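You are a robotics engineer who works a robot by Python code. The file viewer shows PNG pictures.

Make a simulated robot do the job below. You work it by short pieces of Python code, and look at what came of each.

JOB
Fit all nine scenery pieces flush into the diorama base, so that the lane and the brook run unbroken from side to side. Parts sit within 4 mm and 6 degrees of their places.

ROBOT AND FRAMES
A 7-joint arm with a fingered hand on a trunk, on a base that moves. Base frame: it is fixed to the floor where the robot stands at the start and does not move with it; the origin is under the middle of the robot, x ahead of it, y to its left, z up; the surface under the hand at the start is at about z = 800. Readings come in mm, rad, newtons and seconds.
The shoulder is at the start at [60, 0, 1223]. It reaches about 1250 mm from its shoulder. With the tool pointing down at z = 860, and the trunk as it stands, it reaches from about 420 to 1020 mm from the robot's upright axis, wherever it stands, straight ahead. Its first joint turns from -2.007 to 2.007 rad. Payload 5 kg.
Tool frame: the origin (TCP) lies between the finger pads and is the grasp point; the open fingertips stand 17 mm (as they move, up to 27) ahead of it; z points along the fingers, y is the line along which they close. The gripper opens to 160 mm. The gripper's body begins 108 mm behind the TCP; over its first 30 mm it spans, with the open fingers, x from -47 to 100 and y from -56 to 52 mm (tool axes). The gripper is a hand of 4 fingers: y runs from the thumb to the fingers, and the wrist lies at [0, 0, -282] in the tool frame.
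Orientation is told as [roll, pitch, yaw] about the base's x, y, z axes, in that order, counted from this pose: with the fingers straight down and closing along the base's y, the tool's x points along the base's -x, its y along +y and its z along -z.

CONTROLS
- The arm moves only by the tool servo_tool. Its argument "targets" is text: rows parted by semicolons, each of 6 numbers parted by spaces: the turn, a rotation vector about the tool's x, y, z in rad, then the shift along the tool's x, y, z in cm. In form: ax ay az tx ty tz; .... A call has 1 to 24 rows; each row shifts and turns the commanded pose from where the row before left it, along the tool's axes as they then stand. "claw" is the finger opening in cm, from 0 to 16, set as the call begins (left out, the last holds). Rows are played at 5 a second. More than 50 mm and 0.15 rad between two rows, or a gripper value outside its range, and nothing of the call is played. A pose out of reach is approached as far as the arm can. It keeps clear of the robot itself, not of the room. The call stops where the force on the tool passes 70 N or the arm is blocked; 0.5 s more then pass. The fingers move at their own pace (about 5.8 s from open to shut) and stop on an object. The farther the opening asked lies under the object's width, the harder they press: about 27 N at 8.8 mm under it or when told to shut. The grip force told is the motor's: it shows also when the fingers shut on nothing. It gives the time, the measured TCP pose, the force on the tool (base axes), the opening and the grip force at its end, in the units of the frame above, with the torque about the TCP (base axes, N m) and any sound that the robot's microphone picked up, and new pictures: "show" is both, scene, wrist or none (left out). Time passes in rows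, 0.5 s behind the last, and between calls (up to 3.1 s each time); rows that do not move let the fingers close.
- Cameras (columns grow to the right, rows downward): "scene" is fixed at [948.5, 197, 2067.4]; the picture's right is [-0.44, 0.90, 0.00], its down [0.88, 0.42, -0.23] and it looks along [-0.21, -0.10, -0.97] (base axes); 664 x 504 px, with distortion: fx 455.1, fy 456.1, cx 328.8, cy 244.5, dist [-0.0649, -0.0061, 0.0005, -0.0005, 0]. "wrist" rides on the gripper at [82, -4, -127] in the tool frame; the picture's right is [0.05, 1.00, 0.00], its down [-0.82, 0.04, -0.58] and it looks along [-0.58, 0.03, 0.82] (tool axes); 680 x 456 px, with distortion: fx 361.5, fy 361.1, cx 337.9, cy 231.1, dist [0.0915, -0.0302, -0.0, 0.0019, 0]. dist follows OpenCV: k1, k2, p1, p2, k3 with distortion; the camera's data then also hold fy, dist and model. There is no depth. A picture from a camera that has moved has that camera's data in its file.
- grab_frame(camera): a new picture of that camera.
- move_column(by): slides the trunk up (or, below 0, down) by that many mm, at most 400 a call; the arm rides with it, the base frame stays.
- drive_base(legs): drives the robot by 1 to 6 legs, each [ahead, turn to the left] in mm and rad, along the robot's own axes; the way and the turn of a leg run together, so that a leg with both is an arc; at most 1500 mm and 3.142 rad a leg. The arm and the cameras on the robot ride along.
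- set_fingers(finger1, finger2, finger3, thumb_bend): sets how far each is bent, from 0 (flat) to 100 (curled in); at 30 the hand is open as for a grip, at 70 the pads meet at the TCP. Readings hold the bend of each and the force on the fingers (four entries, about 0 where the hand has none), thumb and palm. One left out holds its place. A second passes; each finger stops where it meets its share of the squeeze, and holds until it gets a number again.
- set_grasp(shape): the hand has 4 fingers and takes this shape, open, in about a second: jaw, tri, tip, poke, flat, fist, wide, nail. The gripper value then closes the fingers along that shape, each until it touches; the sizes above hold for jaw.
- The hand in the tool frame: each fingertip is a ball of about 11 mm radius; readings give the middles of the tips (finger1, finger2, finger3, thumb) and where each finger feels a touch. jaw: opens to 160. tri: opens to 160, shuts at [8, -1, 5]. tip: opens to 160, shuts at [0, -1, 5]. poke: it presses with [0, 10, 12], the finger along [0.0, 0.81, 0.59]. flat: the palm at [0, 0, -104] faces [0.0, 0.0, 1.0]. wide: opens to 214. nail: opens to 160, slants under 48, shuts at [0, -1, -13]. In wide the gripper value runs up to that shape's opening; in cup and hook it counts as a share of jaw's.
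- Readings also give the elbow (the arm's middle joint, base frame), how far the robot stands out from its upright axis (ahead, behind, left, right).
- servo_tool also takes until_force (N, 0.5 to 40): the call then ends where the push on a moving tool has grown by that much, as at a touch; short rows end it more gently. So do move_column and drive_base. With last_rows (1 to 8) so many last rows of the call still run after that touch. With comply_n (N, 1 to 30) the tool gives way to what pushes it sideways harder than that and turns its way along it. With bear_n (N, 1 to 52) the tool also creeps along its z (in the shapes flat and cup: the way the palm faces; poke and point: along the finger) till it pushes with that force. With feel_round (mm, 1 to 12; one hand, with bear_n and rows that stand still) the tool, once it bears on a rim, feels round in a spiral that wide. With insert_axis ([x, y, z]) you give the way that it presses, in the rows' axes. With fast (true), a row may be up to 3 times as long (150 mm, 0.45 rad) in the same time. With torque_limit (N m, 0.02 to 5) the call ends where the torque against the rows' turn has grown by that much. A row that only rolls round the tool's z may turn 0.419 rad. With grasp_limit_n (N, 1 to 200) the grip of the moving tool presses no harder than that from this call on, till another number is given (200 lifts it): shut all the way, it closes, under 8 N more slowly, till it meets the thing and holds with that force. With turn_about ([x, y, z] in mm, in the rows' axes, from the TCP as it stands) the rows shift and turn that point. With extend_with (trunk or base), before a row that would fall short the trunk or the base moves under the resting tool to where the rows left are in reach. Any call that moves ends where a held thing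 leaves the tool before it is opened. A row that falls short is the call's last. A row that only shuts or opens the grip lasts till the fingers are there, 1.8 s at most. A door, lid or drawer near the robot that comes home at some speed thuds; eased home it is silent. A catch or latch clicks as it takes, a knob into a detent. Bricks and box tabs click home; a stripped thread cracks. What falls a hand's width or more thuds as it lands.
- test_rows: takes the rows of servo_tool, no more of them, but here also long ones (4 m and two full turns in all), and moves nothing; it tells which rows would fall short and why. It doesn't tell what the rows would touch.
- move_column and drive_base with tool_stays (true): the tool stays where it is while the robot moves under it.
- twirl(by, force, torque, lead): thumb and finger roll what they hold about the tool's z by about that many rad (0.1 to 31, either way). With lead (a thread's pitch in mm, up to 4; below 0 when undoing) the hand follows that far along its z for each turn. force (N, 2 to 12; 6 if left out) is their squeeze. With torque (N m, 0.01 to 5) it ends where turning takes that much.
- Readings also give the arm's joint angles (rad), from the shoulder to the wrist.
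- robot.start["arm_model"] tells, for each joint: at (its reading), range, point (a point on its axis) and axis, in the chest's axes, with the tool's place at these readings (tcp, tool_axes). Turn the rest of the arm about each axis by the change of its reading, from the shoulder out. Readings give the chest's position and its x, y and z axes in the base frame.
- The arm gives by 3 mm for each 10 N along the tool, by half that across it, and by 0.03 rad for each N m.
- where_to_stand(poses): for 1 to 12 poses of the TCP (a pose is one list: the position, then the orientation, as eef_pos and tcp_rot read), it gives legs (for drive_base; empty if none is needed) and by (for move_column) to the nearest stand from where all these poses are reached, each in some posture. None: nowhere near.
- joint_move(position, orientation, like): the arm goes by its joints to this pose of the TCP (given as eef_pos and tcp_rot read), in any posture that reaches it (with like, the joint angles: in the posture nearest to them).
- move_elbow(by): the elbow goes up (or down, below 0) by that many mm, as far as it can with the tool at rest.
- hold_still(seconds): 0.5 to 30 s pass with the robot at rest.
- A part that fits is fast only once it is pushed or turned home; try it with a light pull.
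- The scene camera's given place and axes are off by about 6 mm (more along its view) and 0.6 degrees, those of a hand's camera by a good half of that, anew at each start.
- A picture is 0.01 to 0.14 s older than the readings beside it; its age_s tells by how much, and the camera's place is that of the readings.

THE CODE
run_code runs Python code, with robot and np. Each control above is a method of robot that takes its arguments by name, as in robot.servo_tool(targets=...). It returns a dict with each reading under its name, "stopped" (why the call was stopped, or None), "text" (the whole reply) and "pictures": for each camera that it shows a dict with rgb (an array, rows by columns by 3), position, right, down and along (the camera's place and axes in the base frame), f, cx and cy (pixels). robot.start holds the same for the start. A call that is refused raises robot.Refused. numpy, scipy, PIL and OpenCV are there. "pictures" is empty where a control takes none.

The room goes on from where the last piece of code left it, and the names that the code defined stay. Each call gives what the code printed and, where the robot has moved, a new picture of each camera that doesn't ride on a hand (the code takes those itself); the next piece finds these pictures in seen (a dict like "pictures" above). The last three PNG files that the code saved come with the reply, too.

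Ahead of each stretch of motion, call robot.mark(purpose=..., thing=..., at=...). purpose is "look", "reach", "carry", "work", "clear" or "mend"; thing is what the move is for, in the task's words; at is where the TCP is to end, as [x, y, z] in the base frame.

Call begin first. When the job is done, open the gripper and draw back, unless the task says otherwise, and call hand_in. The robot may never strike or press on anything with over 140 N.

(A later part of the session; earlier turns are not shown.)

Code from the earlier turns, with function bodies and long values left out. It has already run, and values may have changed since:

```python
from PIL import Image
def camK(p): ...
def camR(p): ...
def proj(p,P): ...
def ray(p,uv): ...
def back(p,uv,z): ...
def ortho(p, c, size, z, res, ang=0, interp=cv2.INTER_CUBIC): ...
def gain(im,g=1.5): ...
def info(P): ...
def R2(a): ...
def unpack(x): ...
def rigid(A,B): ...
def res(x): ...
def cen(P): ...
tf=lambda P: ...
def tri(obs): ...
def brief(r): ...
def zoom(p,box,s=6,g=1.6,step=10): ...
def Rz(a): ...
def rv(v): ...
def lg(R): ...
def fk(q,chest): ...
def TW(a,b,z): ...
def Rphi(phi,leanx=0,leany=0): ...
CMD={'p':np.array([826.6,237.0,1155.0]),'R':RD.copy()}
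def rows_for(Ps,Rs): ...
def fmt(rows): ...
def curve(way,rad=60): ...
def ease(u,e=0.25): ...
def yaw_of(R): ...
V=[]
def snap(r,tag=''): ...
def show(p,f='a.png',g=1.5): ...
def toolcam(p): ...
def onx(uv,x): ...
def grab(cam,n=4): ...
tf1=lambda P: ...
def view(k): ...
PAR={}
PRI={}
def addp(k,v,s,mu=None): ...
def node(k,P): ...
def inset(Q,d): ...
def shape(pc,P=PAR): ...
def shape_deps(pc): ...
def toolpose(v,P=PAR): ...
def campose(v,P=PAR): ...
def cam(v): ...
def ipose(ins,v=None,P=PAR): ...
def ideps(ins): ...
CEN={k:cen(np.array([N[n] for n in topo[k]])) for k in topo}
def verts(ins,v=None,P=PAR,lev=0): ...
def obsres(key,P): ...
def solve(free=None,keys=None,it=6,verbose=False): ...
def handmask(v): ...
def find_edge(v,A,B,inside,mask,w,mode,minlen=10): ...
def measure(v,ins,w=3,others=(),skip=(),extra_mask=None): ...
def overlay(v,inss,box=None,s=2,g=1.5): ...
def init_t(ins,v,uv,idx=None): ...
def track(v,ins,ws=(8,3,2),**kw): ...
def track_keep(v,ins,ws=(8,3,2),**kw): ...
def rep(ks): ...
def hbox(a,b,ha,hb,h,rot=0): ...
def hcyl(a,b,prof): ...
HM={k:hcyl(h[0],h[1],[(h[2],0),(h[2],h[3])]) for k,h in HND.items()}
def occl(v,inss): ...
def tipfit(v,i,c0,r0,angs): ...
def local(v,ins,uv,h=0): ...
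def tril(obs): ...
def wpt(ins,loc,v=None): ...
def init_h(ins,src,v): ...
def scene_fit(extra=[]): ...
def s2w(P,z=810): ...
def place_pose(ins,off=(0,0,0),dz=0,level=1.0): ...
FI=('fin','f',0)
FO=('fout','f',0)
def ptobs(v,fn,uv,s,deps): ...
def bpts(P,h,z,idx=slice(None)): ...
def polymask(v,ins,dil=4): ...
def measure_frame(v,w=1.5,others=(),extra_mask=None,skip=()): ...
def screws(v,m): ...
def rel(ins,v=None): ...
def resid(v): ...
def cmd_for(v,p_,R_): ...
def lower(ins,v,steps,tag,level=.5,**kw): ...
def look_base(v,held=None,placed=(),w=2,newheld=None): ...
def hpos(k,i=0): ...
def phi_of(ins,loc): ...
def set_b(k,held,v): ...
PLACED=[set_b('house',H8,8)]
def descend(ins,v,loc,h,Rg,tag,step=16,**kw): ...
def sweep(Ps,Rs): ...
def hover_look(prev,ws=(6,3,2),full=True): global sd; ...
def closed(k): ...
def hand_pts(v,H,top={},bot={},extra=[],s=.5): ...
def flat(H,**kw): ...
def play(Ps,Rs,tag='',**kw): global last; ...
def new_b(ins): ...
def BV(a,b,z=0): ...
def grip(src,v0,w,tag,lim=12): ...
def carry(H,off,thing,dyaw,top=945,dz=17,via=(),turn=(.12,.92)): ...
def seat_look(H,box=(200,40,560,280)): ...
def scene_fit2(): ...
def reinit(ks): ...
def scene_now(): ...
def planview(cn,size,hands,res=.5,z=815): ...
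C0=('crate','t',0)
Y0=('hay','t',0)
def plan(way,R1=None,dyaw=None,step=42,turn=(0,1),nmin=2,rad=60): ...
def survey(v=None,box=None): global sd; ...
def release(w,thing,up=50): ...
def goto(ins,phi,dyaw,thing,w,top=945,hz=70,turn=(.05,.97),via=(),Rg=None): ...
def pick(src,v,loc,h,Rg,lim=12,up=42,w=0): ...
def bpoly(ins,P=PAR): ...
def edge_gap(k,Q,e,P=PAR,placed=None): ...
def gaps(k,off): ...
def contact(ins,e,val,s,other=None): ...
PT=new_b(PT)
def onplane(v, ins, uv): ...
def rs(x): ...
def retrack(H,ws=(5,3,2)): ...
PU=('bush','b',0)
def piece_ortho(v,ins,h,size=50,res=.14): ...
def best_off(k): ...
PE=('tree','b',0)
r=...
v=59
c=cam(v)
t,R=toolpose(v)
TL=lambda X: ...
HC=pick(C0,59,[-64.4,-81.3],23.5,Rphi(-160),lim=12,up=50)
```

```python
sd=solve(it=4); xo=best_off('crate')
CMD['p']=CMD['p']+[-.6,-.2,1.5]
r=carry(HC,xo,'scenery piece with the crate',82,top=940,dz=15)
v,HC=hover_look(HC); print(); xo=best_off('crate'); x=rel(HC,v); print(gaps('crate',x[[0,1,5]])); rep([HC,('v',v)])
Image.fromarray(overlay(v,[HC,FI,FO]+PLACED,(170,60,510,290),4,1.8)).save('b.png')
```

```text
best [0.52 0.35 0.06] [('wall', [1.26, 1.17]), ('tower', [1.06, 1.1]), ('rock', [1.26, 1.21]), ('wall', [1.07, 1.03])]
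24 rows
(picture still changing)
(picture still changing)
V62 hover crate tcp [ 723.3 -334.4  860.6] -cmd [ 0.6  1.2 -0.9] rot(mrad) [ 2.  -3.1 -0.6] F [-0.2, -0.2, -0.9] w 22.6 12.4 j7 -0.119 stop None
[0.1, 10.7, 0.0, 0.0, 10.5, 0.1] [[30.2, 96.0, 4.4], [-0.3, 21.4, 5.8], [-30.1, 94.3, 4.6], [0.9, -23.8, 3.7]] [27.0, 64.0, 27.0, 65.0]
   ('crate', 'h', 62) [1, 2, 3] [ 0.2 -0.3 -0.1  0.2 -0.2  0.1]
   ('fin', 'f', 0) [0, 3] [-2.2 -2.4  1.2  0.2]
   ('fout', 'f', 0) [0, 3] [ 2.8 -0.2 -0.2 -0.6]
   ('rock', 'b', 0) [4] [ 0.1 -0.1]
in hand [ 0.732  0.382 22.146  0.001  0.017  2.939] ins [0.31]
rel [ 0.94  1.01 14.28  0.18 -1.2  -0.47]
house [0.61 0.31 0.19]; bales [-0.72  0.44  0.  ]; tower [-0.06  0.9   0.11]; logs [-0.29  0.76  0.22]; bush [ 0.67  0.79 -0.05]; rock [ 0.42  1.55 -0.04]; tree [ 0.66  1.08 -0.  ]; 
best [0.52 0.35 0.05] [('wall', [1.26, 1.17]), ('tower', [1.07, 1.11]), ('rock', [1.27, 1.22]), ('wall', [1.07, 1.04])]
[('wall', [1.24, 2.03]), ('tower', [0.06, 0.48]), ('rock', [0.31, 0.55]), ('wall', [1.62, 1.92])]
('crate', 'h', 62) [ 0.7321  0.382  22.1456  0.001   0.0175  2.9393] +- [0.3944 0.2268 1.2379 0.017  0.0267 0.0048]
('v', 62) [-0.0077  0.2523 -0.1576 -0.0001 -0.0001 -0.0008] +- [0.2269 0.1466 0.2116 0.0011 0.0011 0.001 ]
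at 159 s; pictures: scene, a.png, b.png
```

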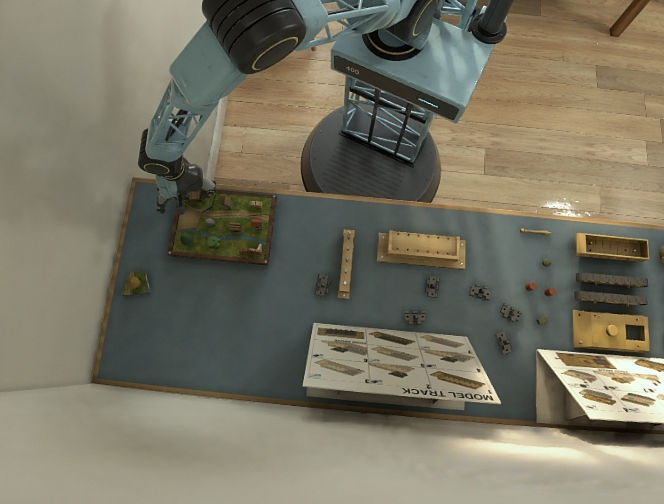

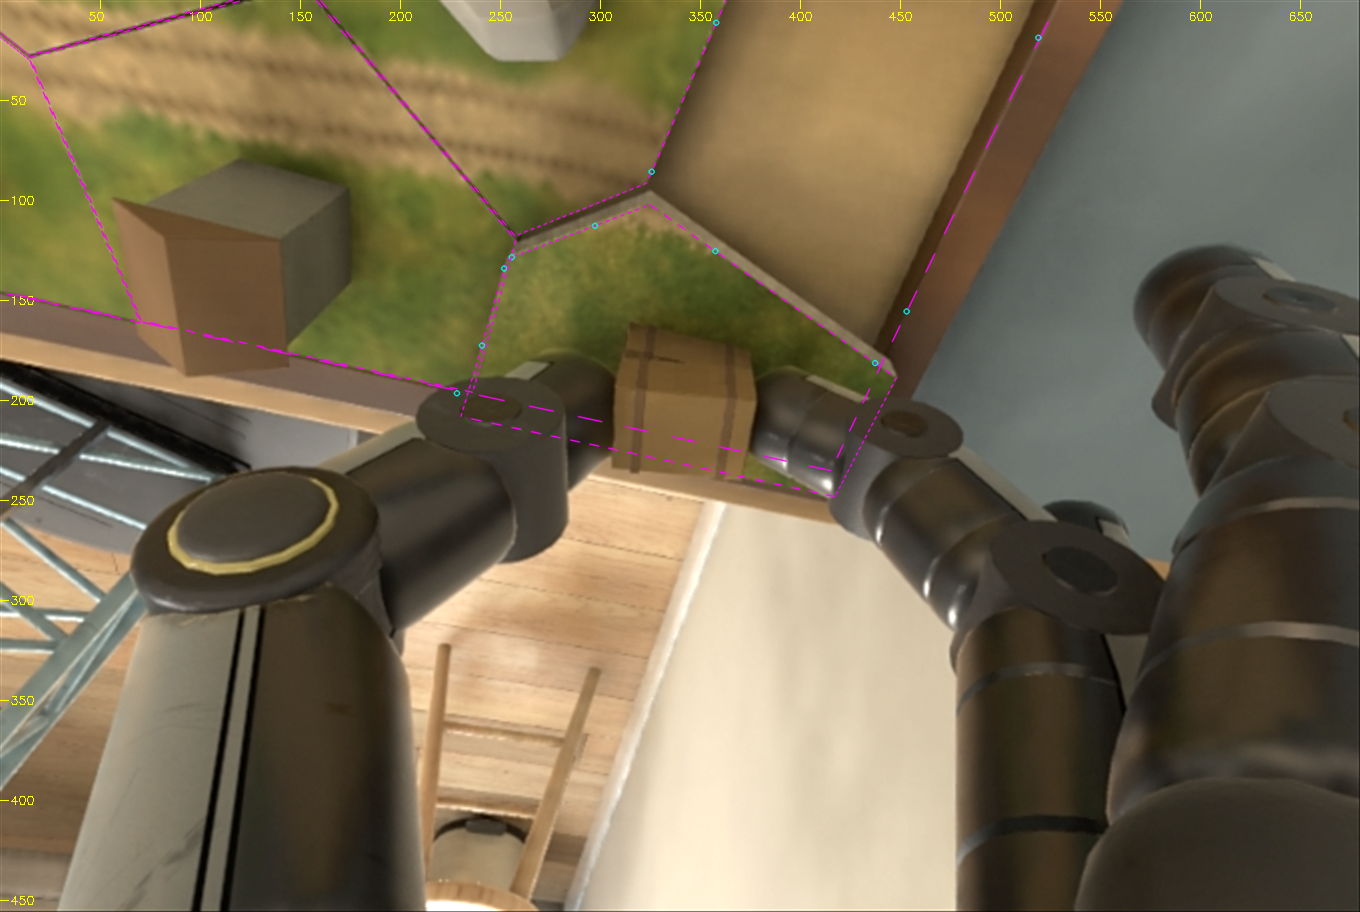

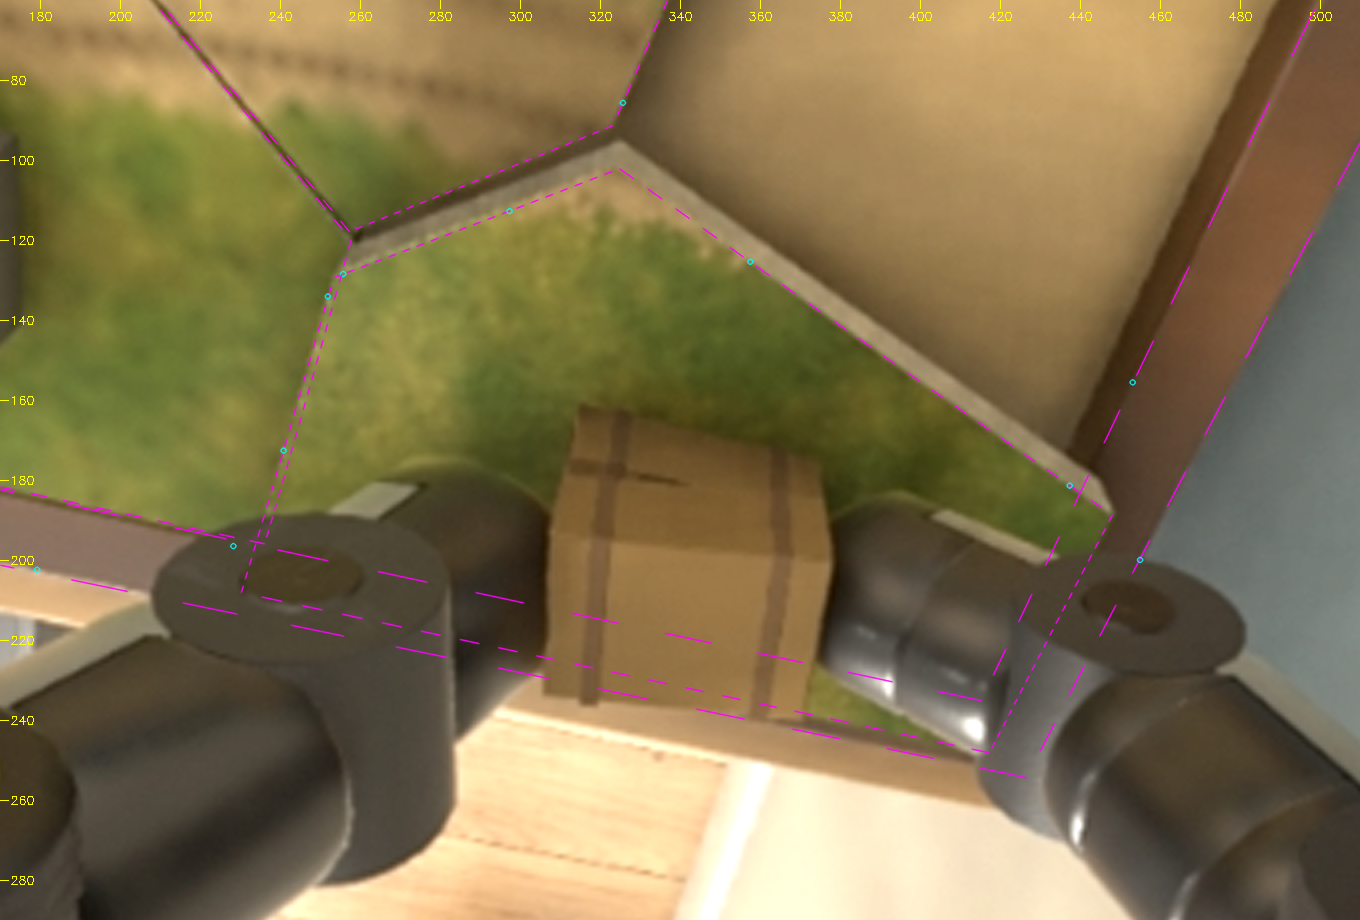

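```python
def pin_crate(v,H):
    ptobs(v,lambda P:verts(H,v,P)[4],[(448,188.5)],.5,[H,'th']+shape_deps('crate'))
    mu=PAR[H].copy(); mu[2:5]=[22.1,0,.005]; PRI[H]=(mu,np.array([3,3,.4,.015,.012,.1]))
pin_crate(v,HC); sd=solve(it=4); print(rel(HC,v).round(2)); xo=best_off('crate')
r=lower(HC,v,[(*xo,12.8),(*xo,10.9)],'crate near',level=.5,until_force=3)
v,HC=hover_look(HC,(2,2)); pin_crate(v,HC); sd=solve(it=4); print(); x=rel(HC,v); print(x.round(2),gaps('crate',x[[0,1,5]]))
Image.fromarray(overlay(v,[HC,FI,FO]+PLACED,(170,60,510,290),4,1.8)).save('a.png')
```

```text
[ 0.9   1.01 14.36  0.17 -0.62 -0.43]
best [0.53 0.35 0.05] [('wall', [1.27, 1.17]), ('tower', [1.07, 1.1]), ('rock', [1.27, 1.22]), ('wall', [1.07, 1.03])]
(picture still changing)
(picture still changing)
V63 crate near tcp [ 722.9 -335.4  857.7] -cmd [ 0.2  0.8 -0.4] rot(mrad) [2.7 1.  2.6] F [-0.7, -1.0, -0.9] w 22.6 12.0 j7 -0.117 stop None
   ('crate', 'h', 63) [1, 2, 3] [-0.  -0.  -0.   0.1 -0.  -0. ]
   ('fin', 'f', 0) [0, 3] [-2.2 -2.3  1.   0.3]
   ('fout', 'f', 0) [0, 3] [ 2.6  0.3 -0.9 -0.1]
   ('rock', 'b', 0) [4, 5] [-0.   0.2 -0.5 -0.1]
in hand [ 0.773  0.352 21.971 -0.005  0.016  2.937] ins [0.31]
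rel [ 0.22  0.83 11.58  0.59 -0.39  0.14]
house [0.61 0.31 0.18]; bales [-0.71  0.44 -0.  ]; tower [-0.07  0.91  0.1 ]; logs [-0.3   0.76  0.22]; bush [ 0.65  0.79 -0.05]; rock [ 0.4   1.56 -0.05]; tree [ 0.65  1.09 -0.  ]; 
[ 0.16  0.84 11.56  0.43  0.06  0.23] [('wall', [1.03, 0.65]), ('tower', [0.74, 0.64]), ('rock', [1.36, 1.21]), ('wall', [1.6, 1.45])]
at 160 s; pictures: scene, a.png
```

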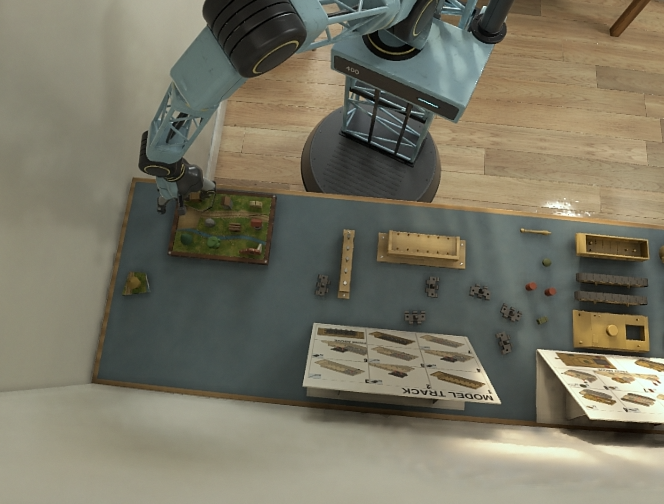

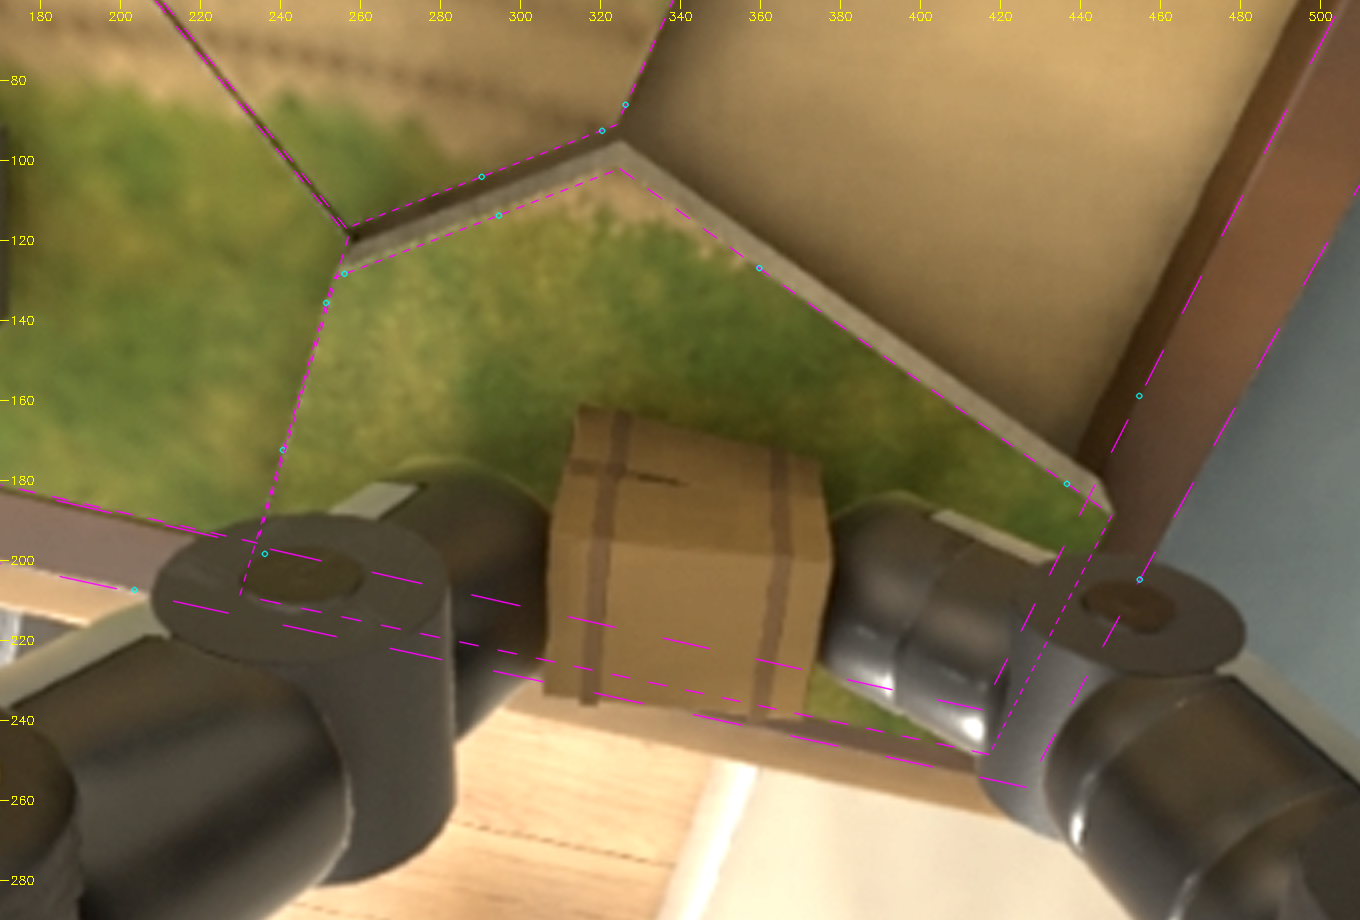

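```python
r=lower(HC,v,[(.5,.45,.1,9.6),(.5,.45,.1,7.6),(.45,.45,.1,5),(.1,.5,0,2.5),(-.7,.7,0,.8),(-1.5,.8,0,-.1),(-1.9,.8,0,-.9)],'crate down',level=.5,until_force=4); print(r['finger forces'],r['fingertips'])
v,G=seat_look(HC,(150,40,510,290))
```

```text
V64 crate down tcp [ 723.2 -335.9  846.7] -cmd [2.1 0.9 0.4] rot(mrad) [ 2.8 -0.9 -1.7] F [0.7, -0.8, 1.0] w 22.0 12.4 j7 -0.127 stop stopped in row 7: the force on the tool changed by as much as was asked; the commanded pose now lies on the row's line, as far along as the tool got
clock: 162.1
eef_pos: [723.2, -336.6, 846.9]
tcp_rot: [0.003, -0.002, -2.577]
force: [0.7, -0.8, 1.0]
ft_torque: [0.03, 0.04, -0.05]
grip_width: 22.0
finger_force: 12.4
shape: tip
bend: [27.0, 64.0, 27.0, 65.0]
finger forces: [0.0, 12.0, 0.0, 0.0, 12.1, 0.0]
fingertips: [[30.2, 96.0, 4.4], [-0.3, 21.4, 5.8], [-30.1, 94.3, 4.6], [0.9, -23.8, 3.7]]
touch: [-, [-0.3, 15.6, 5.8], -, [-0.7, -13.1, 6.8]]
joint angles: [0.225, 0.885, -0.433, 1.883, 0.696, 0.525, -0.127]
elbow: [583.7, -111.1, 1509.3]
joints allow a turn about the tool's z of: [3.491, -4.363]
trunk travel left (down, up): [-579.0, 411.0]
robot x, y, heading: [128.7, 0.1, -0.002]
stands out: [685.0, 310.0, 350.0, 448.0]
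chest position: [129.7, 1.1, 1223.1]
chest axes: [[1.0, -0.0001, -0.0001], [0.0001, 1.0, 0.0], [0.0001, 0.0, 1.0]]
stopped in row 7: the force on the tool changed by as much as was asked; the commanded pose now lies on the row's line, as far along as the tool got
[0.0, 12.0, 0.0, 0.0, 12.1, 0.0] [[30.2, 96.0, 4.4], [-0.3, 21.4, 5.8], [-30.1, 94.3, 4.6], [0.9, -23.8, 3.7]]
rel [-0.19  0.17  2.18  0.26 -1.45 -0.46] in hand [ 1.086  0.563 20.717 -0.003  0.028  2.935]
at 162 s; pictures: scene, a.png
```

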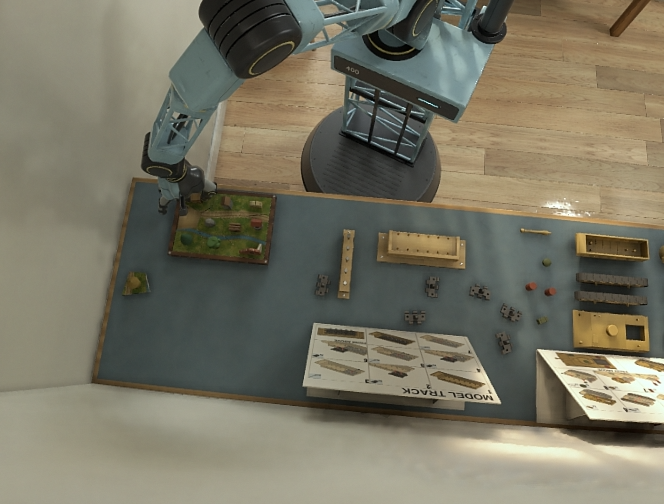

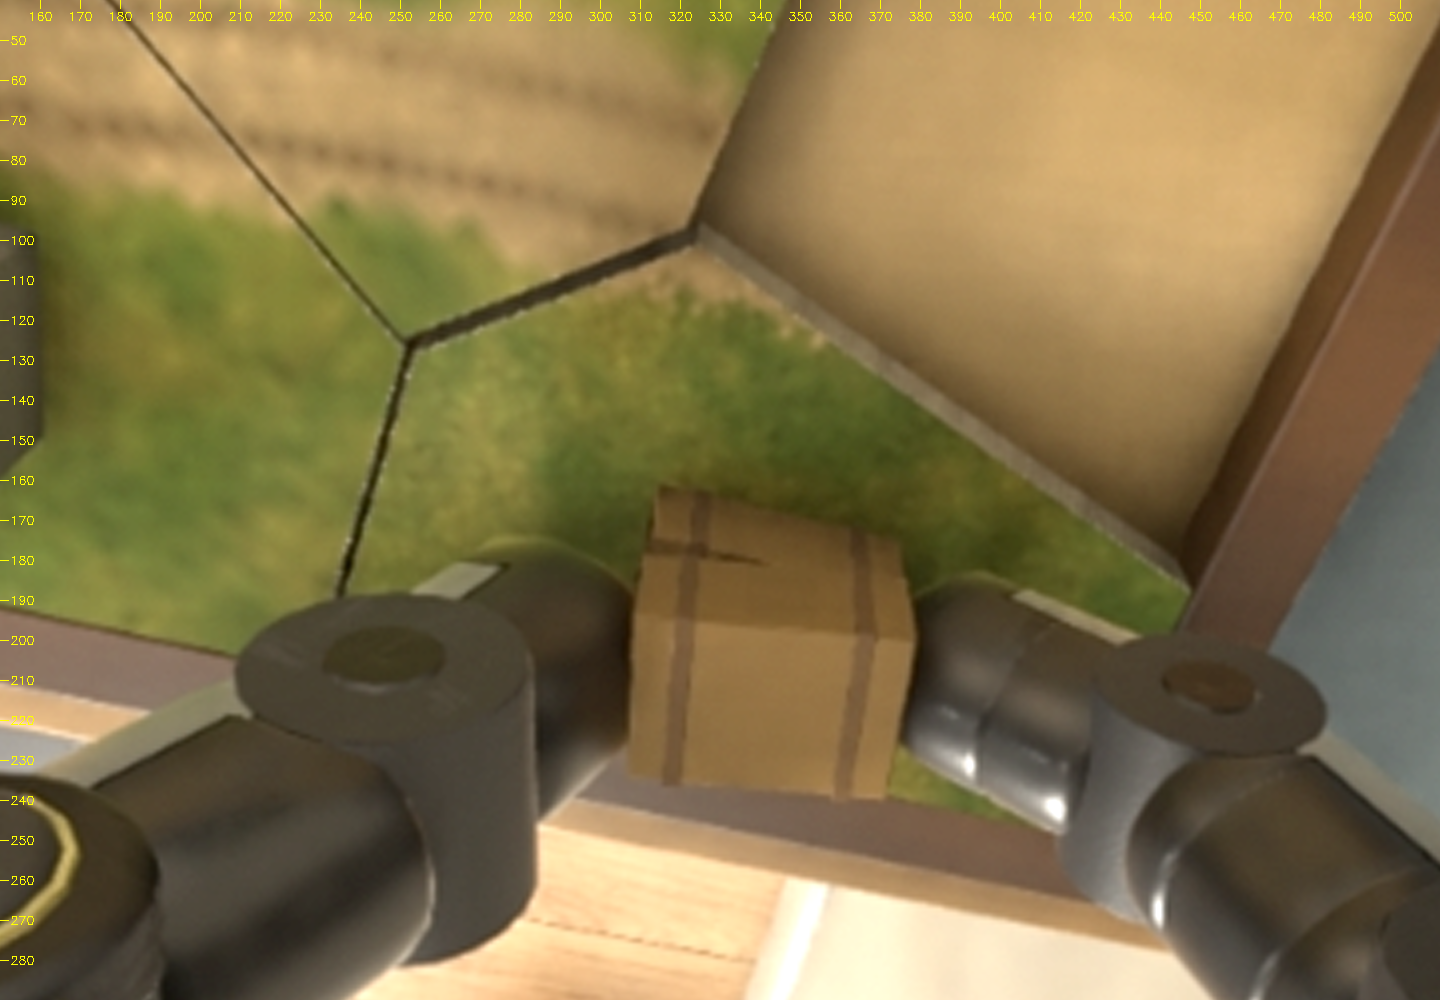

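```python
PC=('crate','b',0); addp(PC,[-.6,.3,0],np.array([5,5,.04])); PLACED.append(PC); contact(PC,0,.15,.25); contact(PC,1,1.1,.3,PT)
r=release(4.2,'scenery piece with the crate',up=60); v_rel=len(V)-1; survey()
print(tf1(hpos('hay')),onplane(53,Y0,[(436,349),(478,386),(484,401),(436,330)]))
if not r['stopped'] and max(r['finger forces'])<.5:
    r=goto(Y0,9,87,'scenery piece with the haystack',4.6,top=930,hz=78)
    v=len(V)-1; track_keep(v,Y0,(6,3,2)); sd=solve(it=4); resid(v)
    Image.fromarray(overlay(v,[Y0])).save('a.png'); Image.fromarray(np.hstack([zoom(V[53],(420,300,510,410),7,1.9),zoom(V[v],(295,105,385,215),7,1.9)])).save('c.png')
```

```text
V65 release tcp [ 722.1 -335.1  906.7] -cmd [1.1 1.7 0.3] rot(mrad) [ 1.4 -4.6 -2. ] F [0.2, -0.2, 0.5] w 42.4 0.1 j7 -0.079 stop None
[0.0, 0.1, 0.0, 0.1, 0.1, 0.1] [3.0, 59.0, 2.0, 60.0]
   ('fout', 'f', 0) [0, 3] [ 2.   0.3  0.1 -0.4]
   ('rock', 'b', 0) [4] [-0.2 -0.1]
   ('crate', 'b', 0) [3] [0.6 0.9]
house [0.62 0.32 0.18]; bales [-0.71  0.45 -0.  ]; tower [-0.06  0.92  0.1 ]; logs [-0.29  0.77  0.22]; bush [ 0.66  0.8  -0.05]; rock [ 0.41  1.57 -0.05]; tree [ 0.66  1.1  -0.01]; crate [-0.73  0.61 -0.06]; ins [0.32]
[ 813.3 -707.6] [[-16.   10.5]
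 [ -0.4  36.6]
 [ -0.1  44.5]
 [-13.   -2.3]]
14 rows
V66 over hay tcp [1011.1 -374.2  886.9] -cmd [ 0.8  1.1 -0.8] rot(mrad) [2.  1.5 3.9] F [-0.7, -0.1, 0.4] w 46.0 0.0 j7 -1.04 stop None
   ('hay', 't', 0) [0, 1, 2, 3] [-0.3 -0.3  0.5 -0.3 -0.1 -0.1  0.2  0.2]
at 168 s; pictures: scene, b.png, a.png, c.png
```

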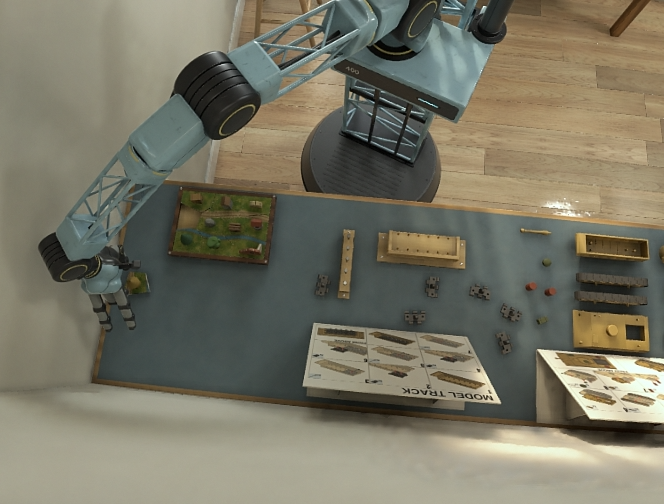

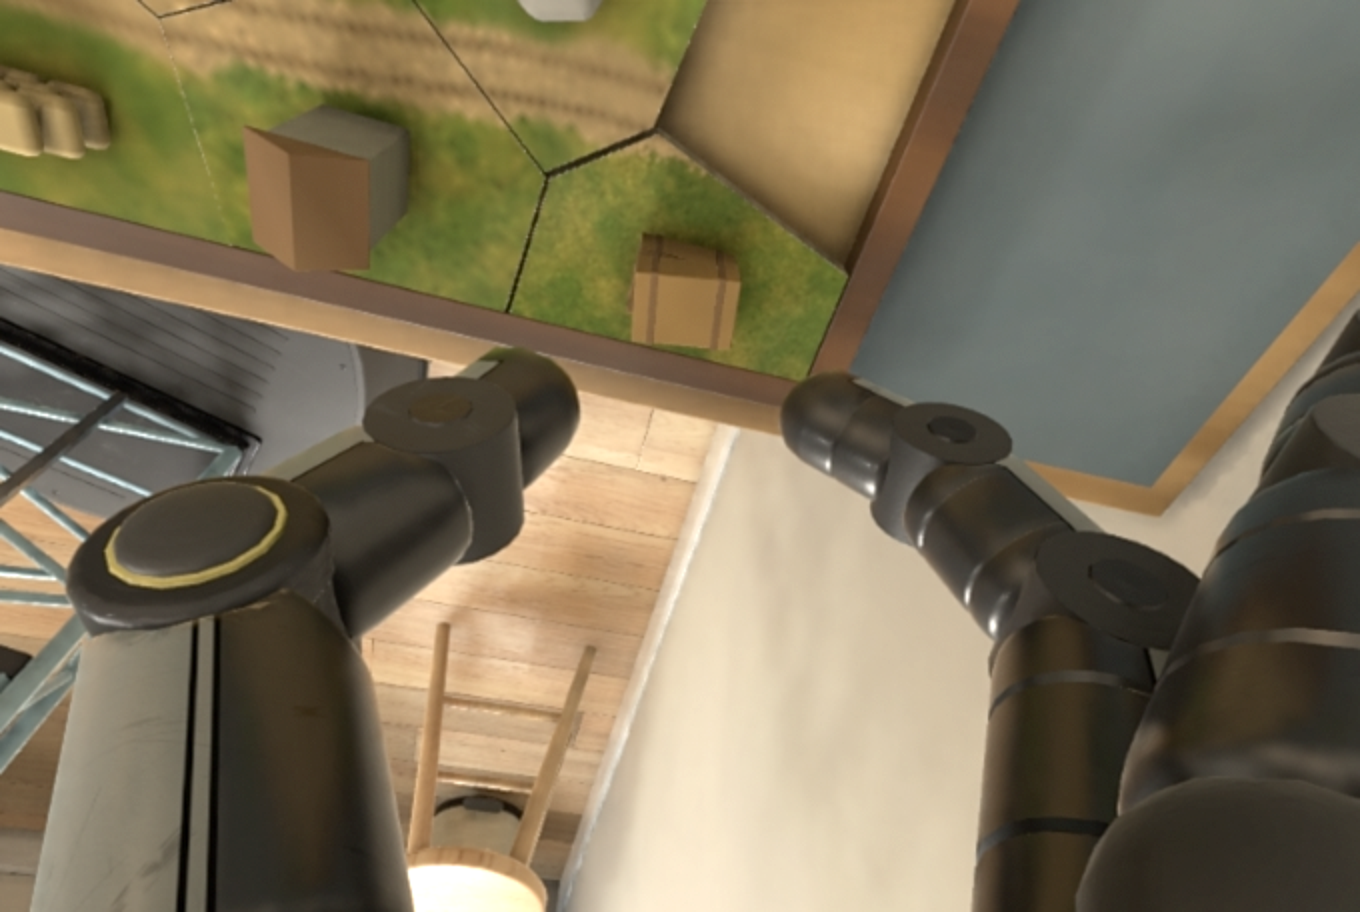

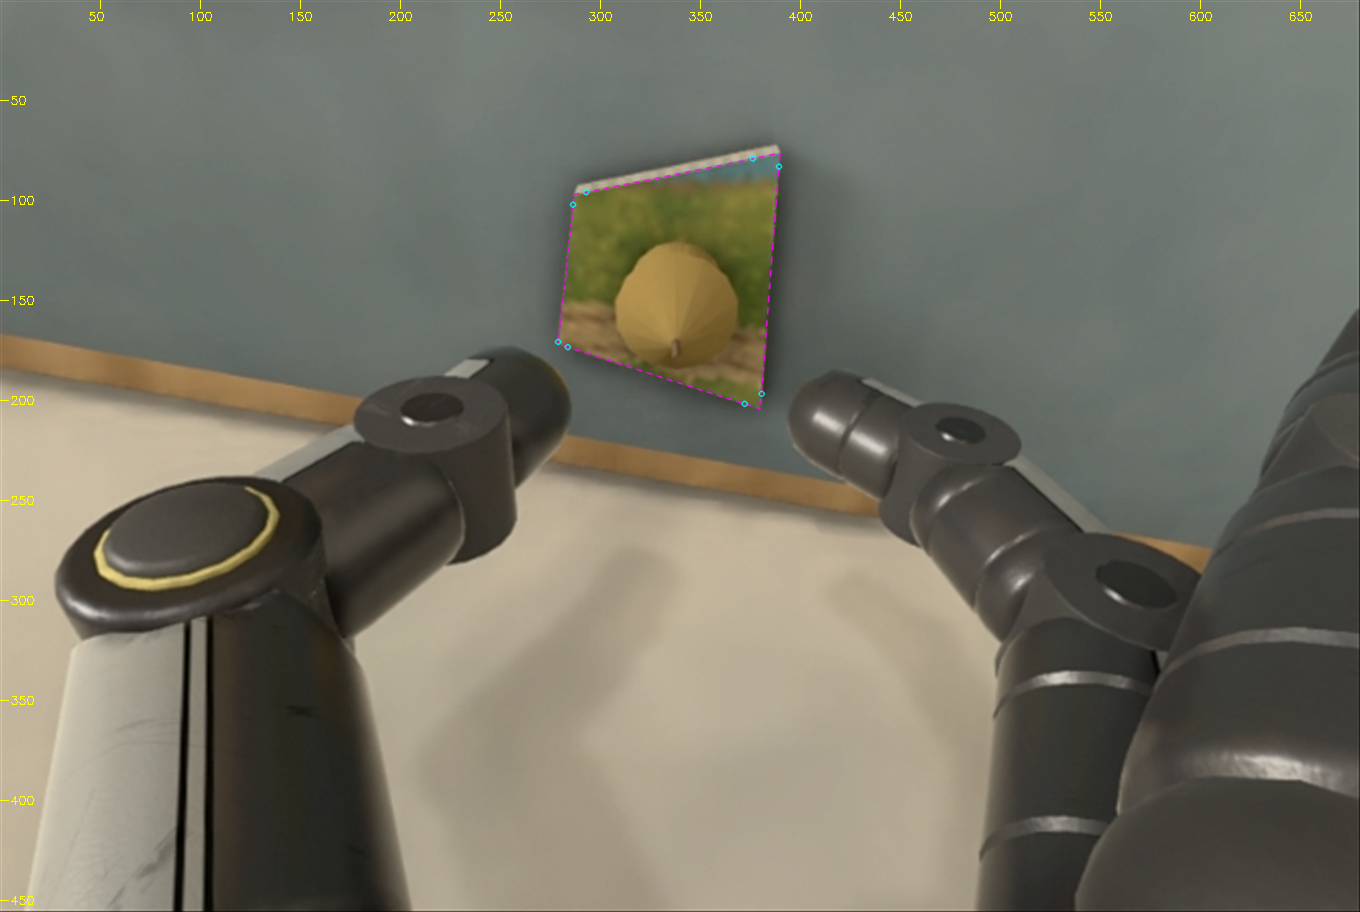

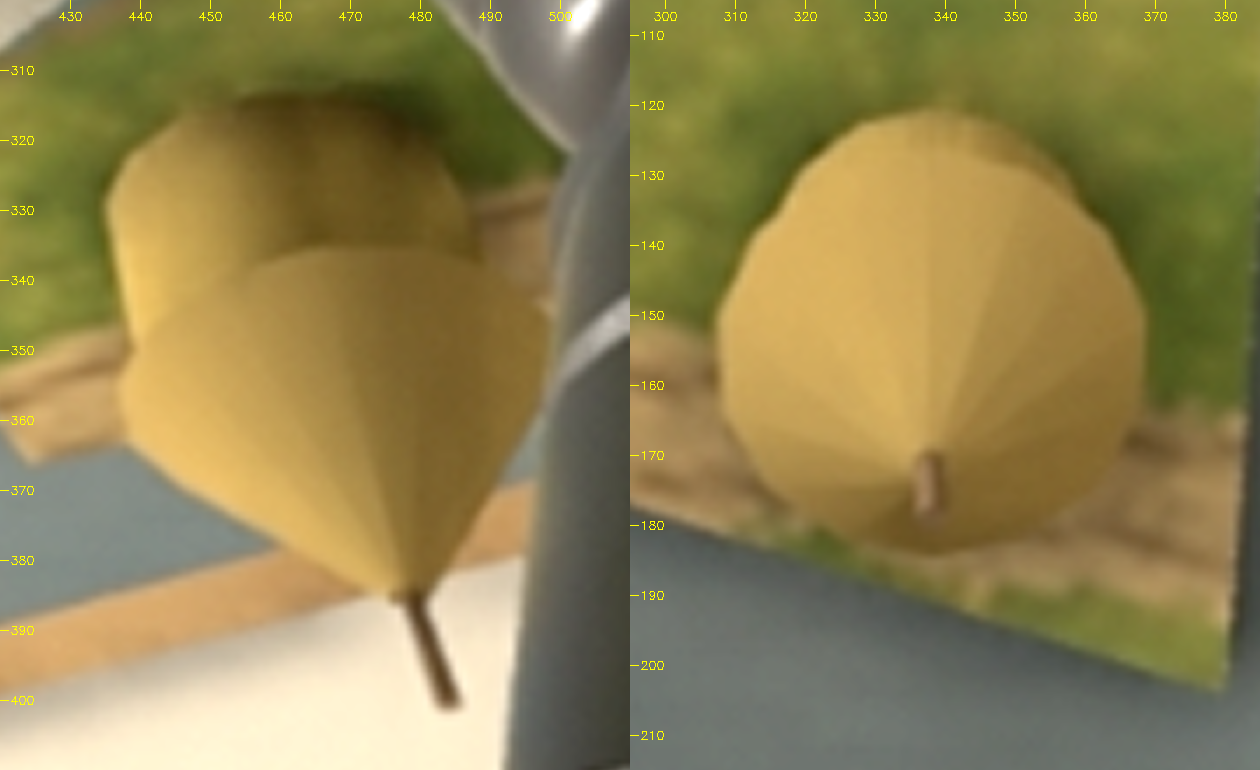

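```python
ch=cen(shape('hay')); print(ch,CEN['hay'])
for h in (15,16,17,18,19):
    print(h,np.linalg.norm(local(66,Y0,[(338,126),(307.5,155),(368.5,155),(338,184)],h)[:,:2]-ch,axis=1).round(1),np.linalg.norm(local(53,Y0,[(470,335),(437,357),(485,337.5),(455,339)],h)[:,:2]-ch,axis=1).round(1))
print(np.linalg.norm(local(53,Y0,[(465,313),(435,330)],0)[:,:2]-ch,axis=1).round(1),np.linalg.norm(local(66,Y0,[(338,120.5)],0)[:,:2]-ch,axis=1).round(1))
xo=best_off('hay')
```

```text
[ -10.65882893 -101.91440245] [  -9.6969976  -102.06639252]
15 [16.3 17.1 16.9 18.1] [13.3 16.9 13.7 12.7]
16 [16.6 17.  16.8 17.5] [14.5 16.8 14.5 13.9]
17 [17.  16.9 16.7 17. ] [15.8 16.8 15.3 15.3]
18 [17.3 16.8 16.7 16.5] [17.1 17.  16.2 16.6]
19 [17.7 16.8 16.6 15.9] [18.5 17.3 17.2 17.9]
[13.9 14.1] [14.1]
best [ 0.02  0.65 -0.03] [('rock', [1.6, 1.6]), ('tree', [1.34, 1.36]), ('wall', [1.37, 1.41]), ('crate', [1.36, 1.31])]
at 168 s; pictures: none, as the robot has not moved
```

```python
HM['hay']=hcyl(*ch,[(15.5,0),(18.5,18),(3,46)])
HY=pick(Y0,66,ch,22.3,Rphi(9),lim=11,up=26)
```

```text
V67 at hay tcp [1010.5 -374.9  832.8] -cmd [ 0.7  1.6 -0.2] rot(mrad) [4.8 2.6 5.3] F [0.0, -0.6, 0.4] w 46.0 0.0 j7 -1.052 stop None
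   ('hay', 't', 0) [0, 1, 2, 3] [-0.8  0.5  0.3 -0.2 -0.1 -0.1  0.   0.2]
before [ 0.542  0.8   22.99  -0.    -0.003 -3.077]
(picture still changing)
V68 lift hay tcp [1010.5 -376.5  858.4] -cmd [ 0.8  0.1 -0.6] rot(mrad) [ 3.5  1.  -1.6] F [-0.7, 0.5, -1.1] w 29.6 11.3 j7 -1.044 stop None
[0.1, 9.5, 0.0, 0.0, 9.8, 0.0] [[29.7, 100.3, 2.9], [-0.4, 25.3, 5.7], [-30.3, 95.5, 4.5], [-0.1, -26.6, 5.1]] [19.0, 63.0, 26.0, 63.0] [None, [0.8, 17.0, 4.3], None, [-0.5, -17.1, 3.6]]
after [ 0.561  0.951 22.948  0.004 -0.012 -3.061]
   ('hay', 'h', 'g67') [0, 1, 2, 3] [ 0.4 -0.4  0.1 -0.2 -0.3  0.3 -0.1  0.1]
at 173 s; pictures: scene, b.png, a.png
```

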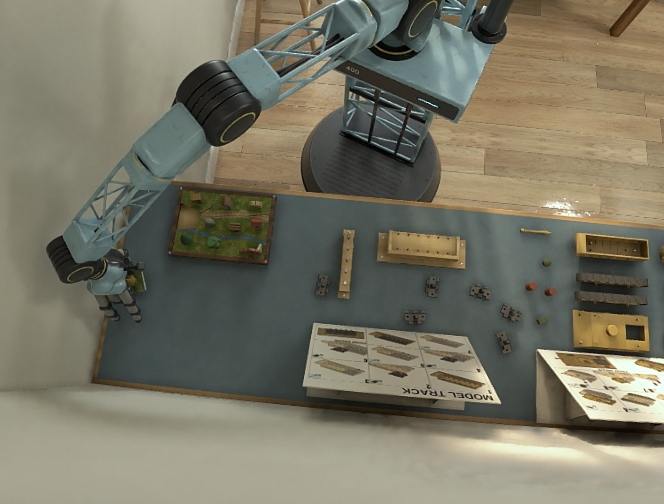

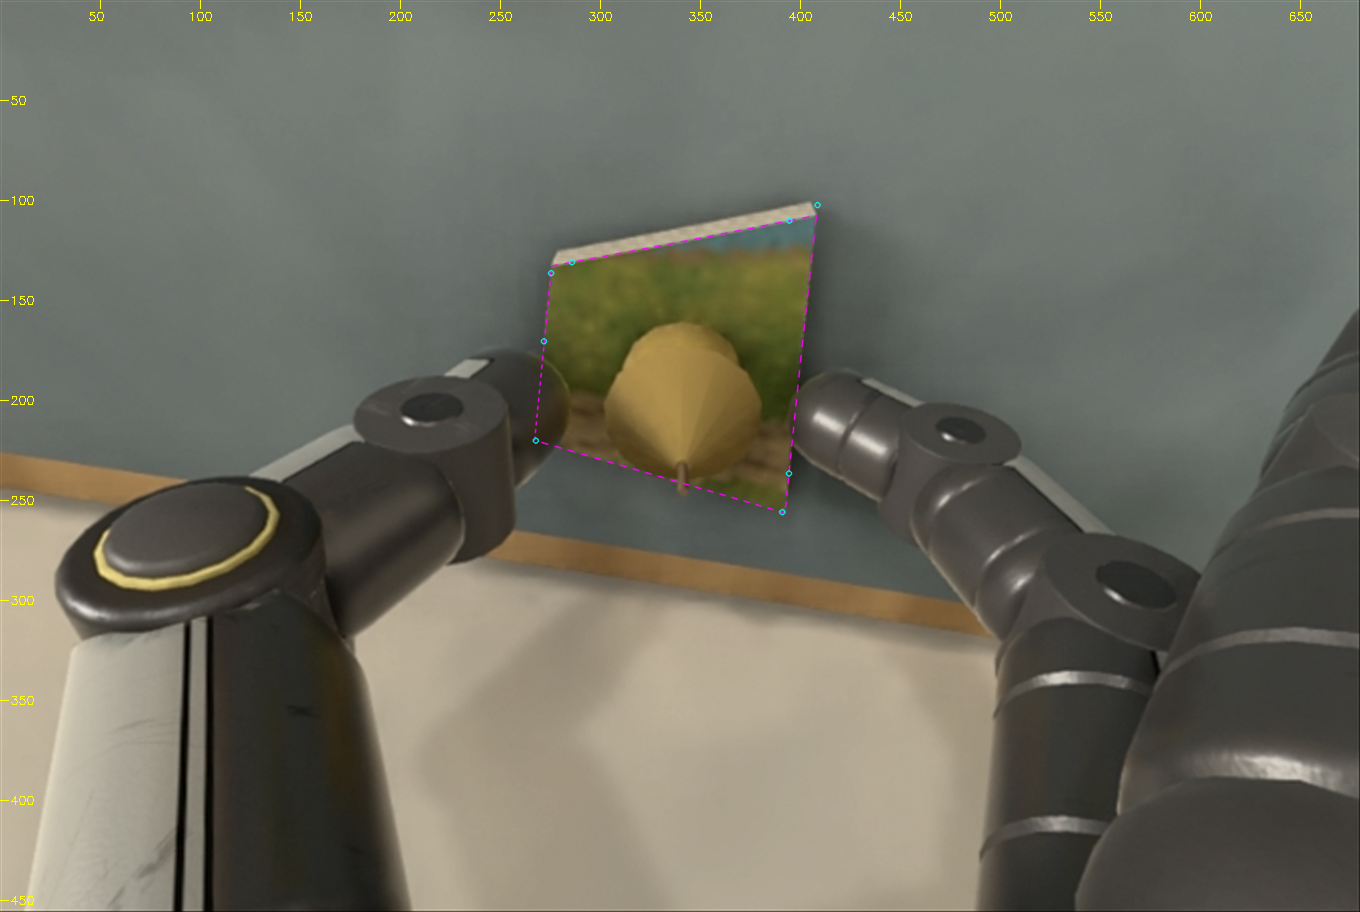

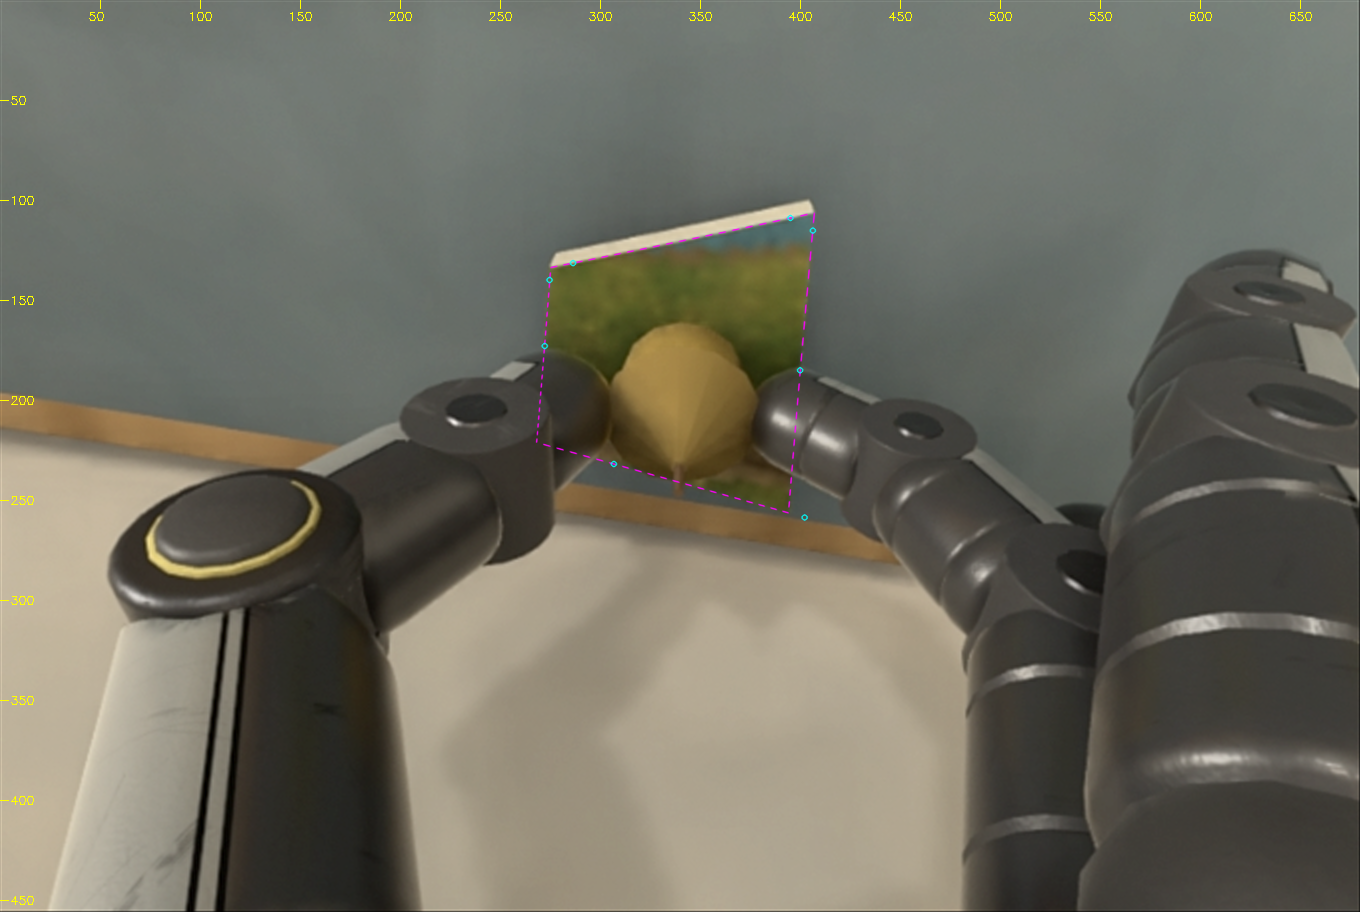

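```python
sd=solve(it=4); xo=best_off('hay')
pp,Rp=place_pose(HY,xo,dz=15,level=0); pp=pp-[.6,1,-.3]
Ps,Rs=plan([np.r_[CMD['p'][:2],928],np.r_[pp[:2],928],pp],Rp,dyaw=-102,turn=(.22,.92),rad=22,step=40)
mb=min(tf1(P_+R_@np.array(f_))[1]-12 for P_,R_ in zip(Ps,Rs) for f_ in [(30,124,-13),(-30,124,-13)]); print(len(Ps),mb)
if mb>-780:
    robot.mark(purpose='carry',thing='scenery piece with the haystack',at=place_pose(HY)[0].round().tolist())
    r=play(Ps,Rs,'hover hay'); print(r['finger forces'],r['fingertips'],r['bend'])
    v,HY=hover_look(HY); print(); xo=best_off('hay'); x=rel(HY,v); print(gaps('hay',x[[0,1,5]])); rep([HY,('v',v)])
    Image.fromarray(overlay(v,[HY,FI,FO]+PLACED,(170,60,510,290),4,1.8)).save('b.png')
```

```text
best [ 0.02  0.66 -0.03] [('rock', [1.6, 1.6]), ('tree', [1.35, 1.36]), ('wall', [1.37, 1.41]), ('crate', [1.36, 1.32])]
21 -752.0
V69 hover hay tcp [ 781.1 -334.   861.7] -cmd [ 0.3  1.3 -0.5] rot(mrad) [4.8 4.2 3.7] F [-0.8, -1.0, -0.3] w 29.5 10.3 j7 0.208 stop None
[0.0, 9.5, 0.0, 0.1, 9.8, 0.0] [[29.7, 100.3, 2.9], [-0.4, 25.3, 5.7], [-30.3, 95.5, 4.5], [-0.1, -26.6, 5.1]] [19.0, 63.0, 27.0, 63.0]
   ('hay', 'h', 69) [0, 1, 2, 3] [ 0.2 -0.4  0.3 -0.2  0.2 -0.3 -0.2  0.3]
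   ('fin', 'f', 0) [0, 3] [-1.4 -1.5  0.1  0.1]
   ('fout', 'f', 0) [0, 3] [ 2.2  0.8 -0.5 -1.3]
   ('tree', 'b', 0) [0] [-0.1  0. ]
   screws [0] [ 1.7 -2.5]
in hand [ 0.796  0.953 21.961  0.028 -0.    -3.05 ] ins [0.32]
rel [ 0.02  1.75 15.8  -1.2   0.31  0.87]
house [0.62 0.32 0.18]; bales [-0.71  0.45 -0.  ]; tower [-0.06  0.91  0.1 ]; logs [-0.3   0.77  0.22]; bush [ 0.66  0.8  -0.05]; rock [ 0.41  1.56 -0.03]; tree [ 0.66  1.1  -0.03]; crate [-0.74  0.61 -0.06]; 
best [ 0.02  0.64 -0.03] [('rock', [1.61, 1.61]), ('tree', [1.35, 1.35]), ('wall', [1.38, 1.42]), ('crate', [1.36, 1.32])]
[('rock', [0.92, 0.21]), ('tree', [1.5, 0.62]), ('wall', [3.05, 1.87]), ('crate', [1.62, 0.51])]
('hay', 'h', 69) [ 0.7957  0.9533 21.9606  0.0278 -0.0004 -3.0502] +- [0.1779 0.1337 0.3681 0.0084 0.0054 0.0036]
('v', 69) [-0.247   0.5327  0.01    0.0004  0.0006  0.0007] +- [0.1656 0.1612 0.2406 0.001  0.0011 0.0008]
at 178 s; pictures: scene, a.png, b.png
```

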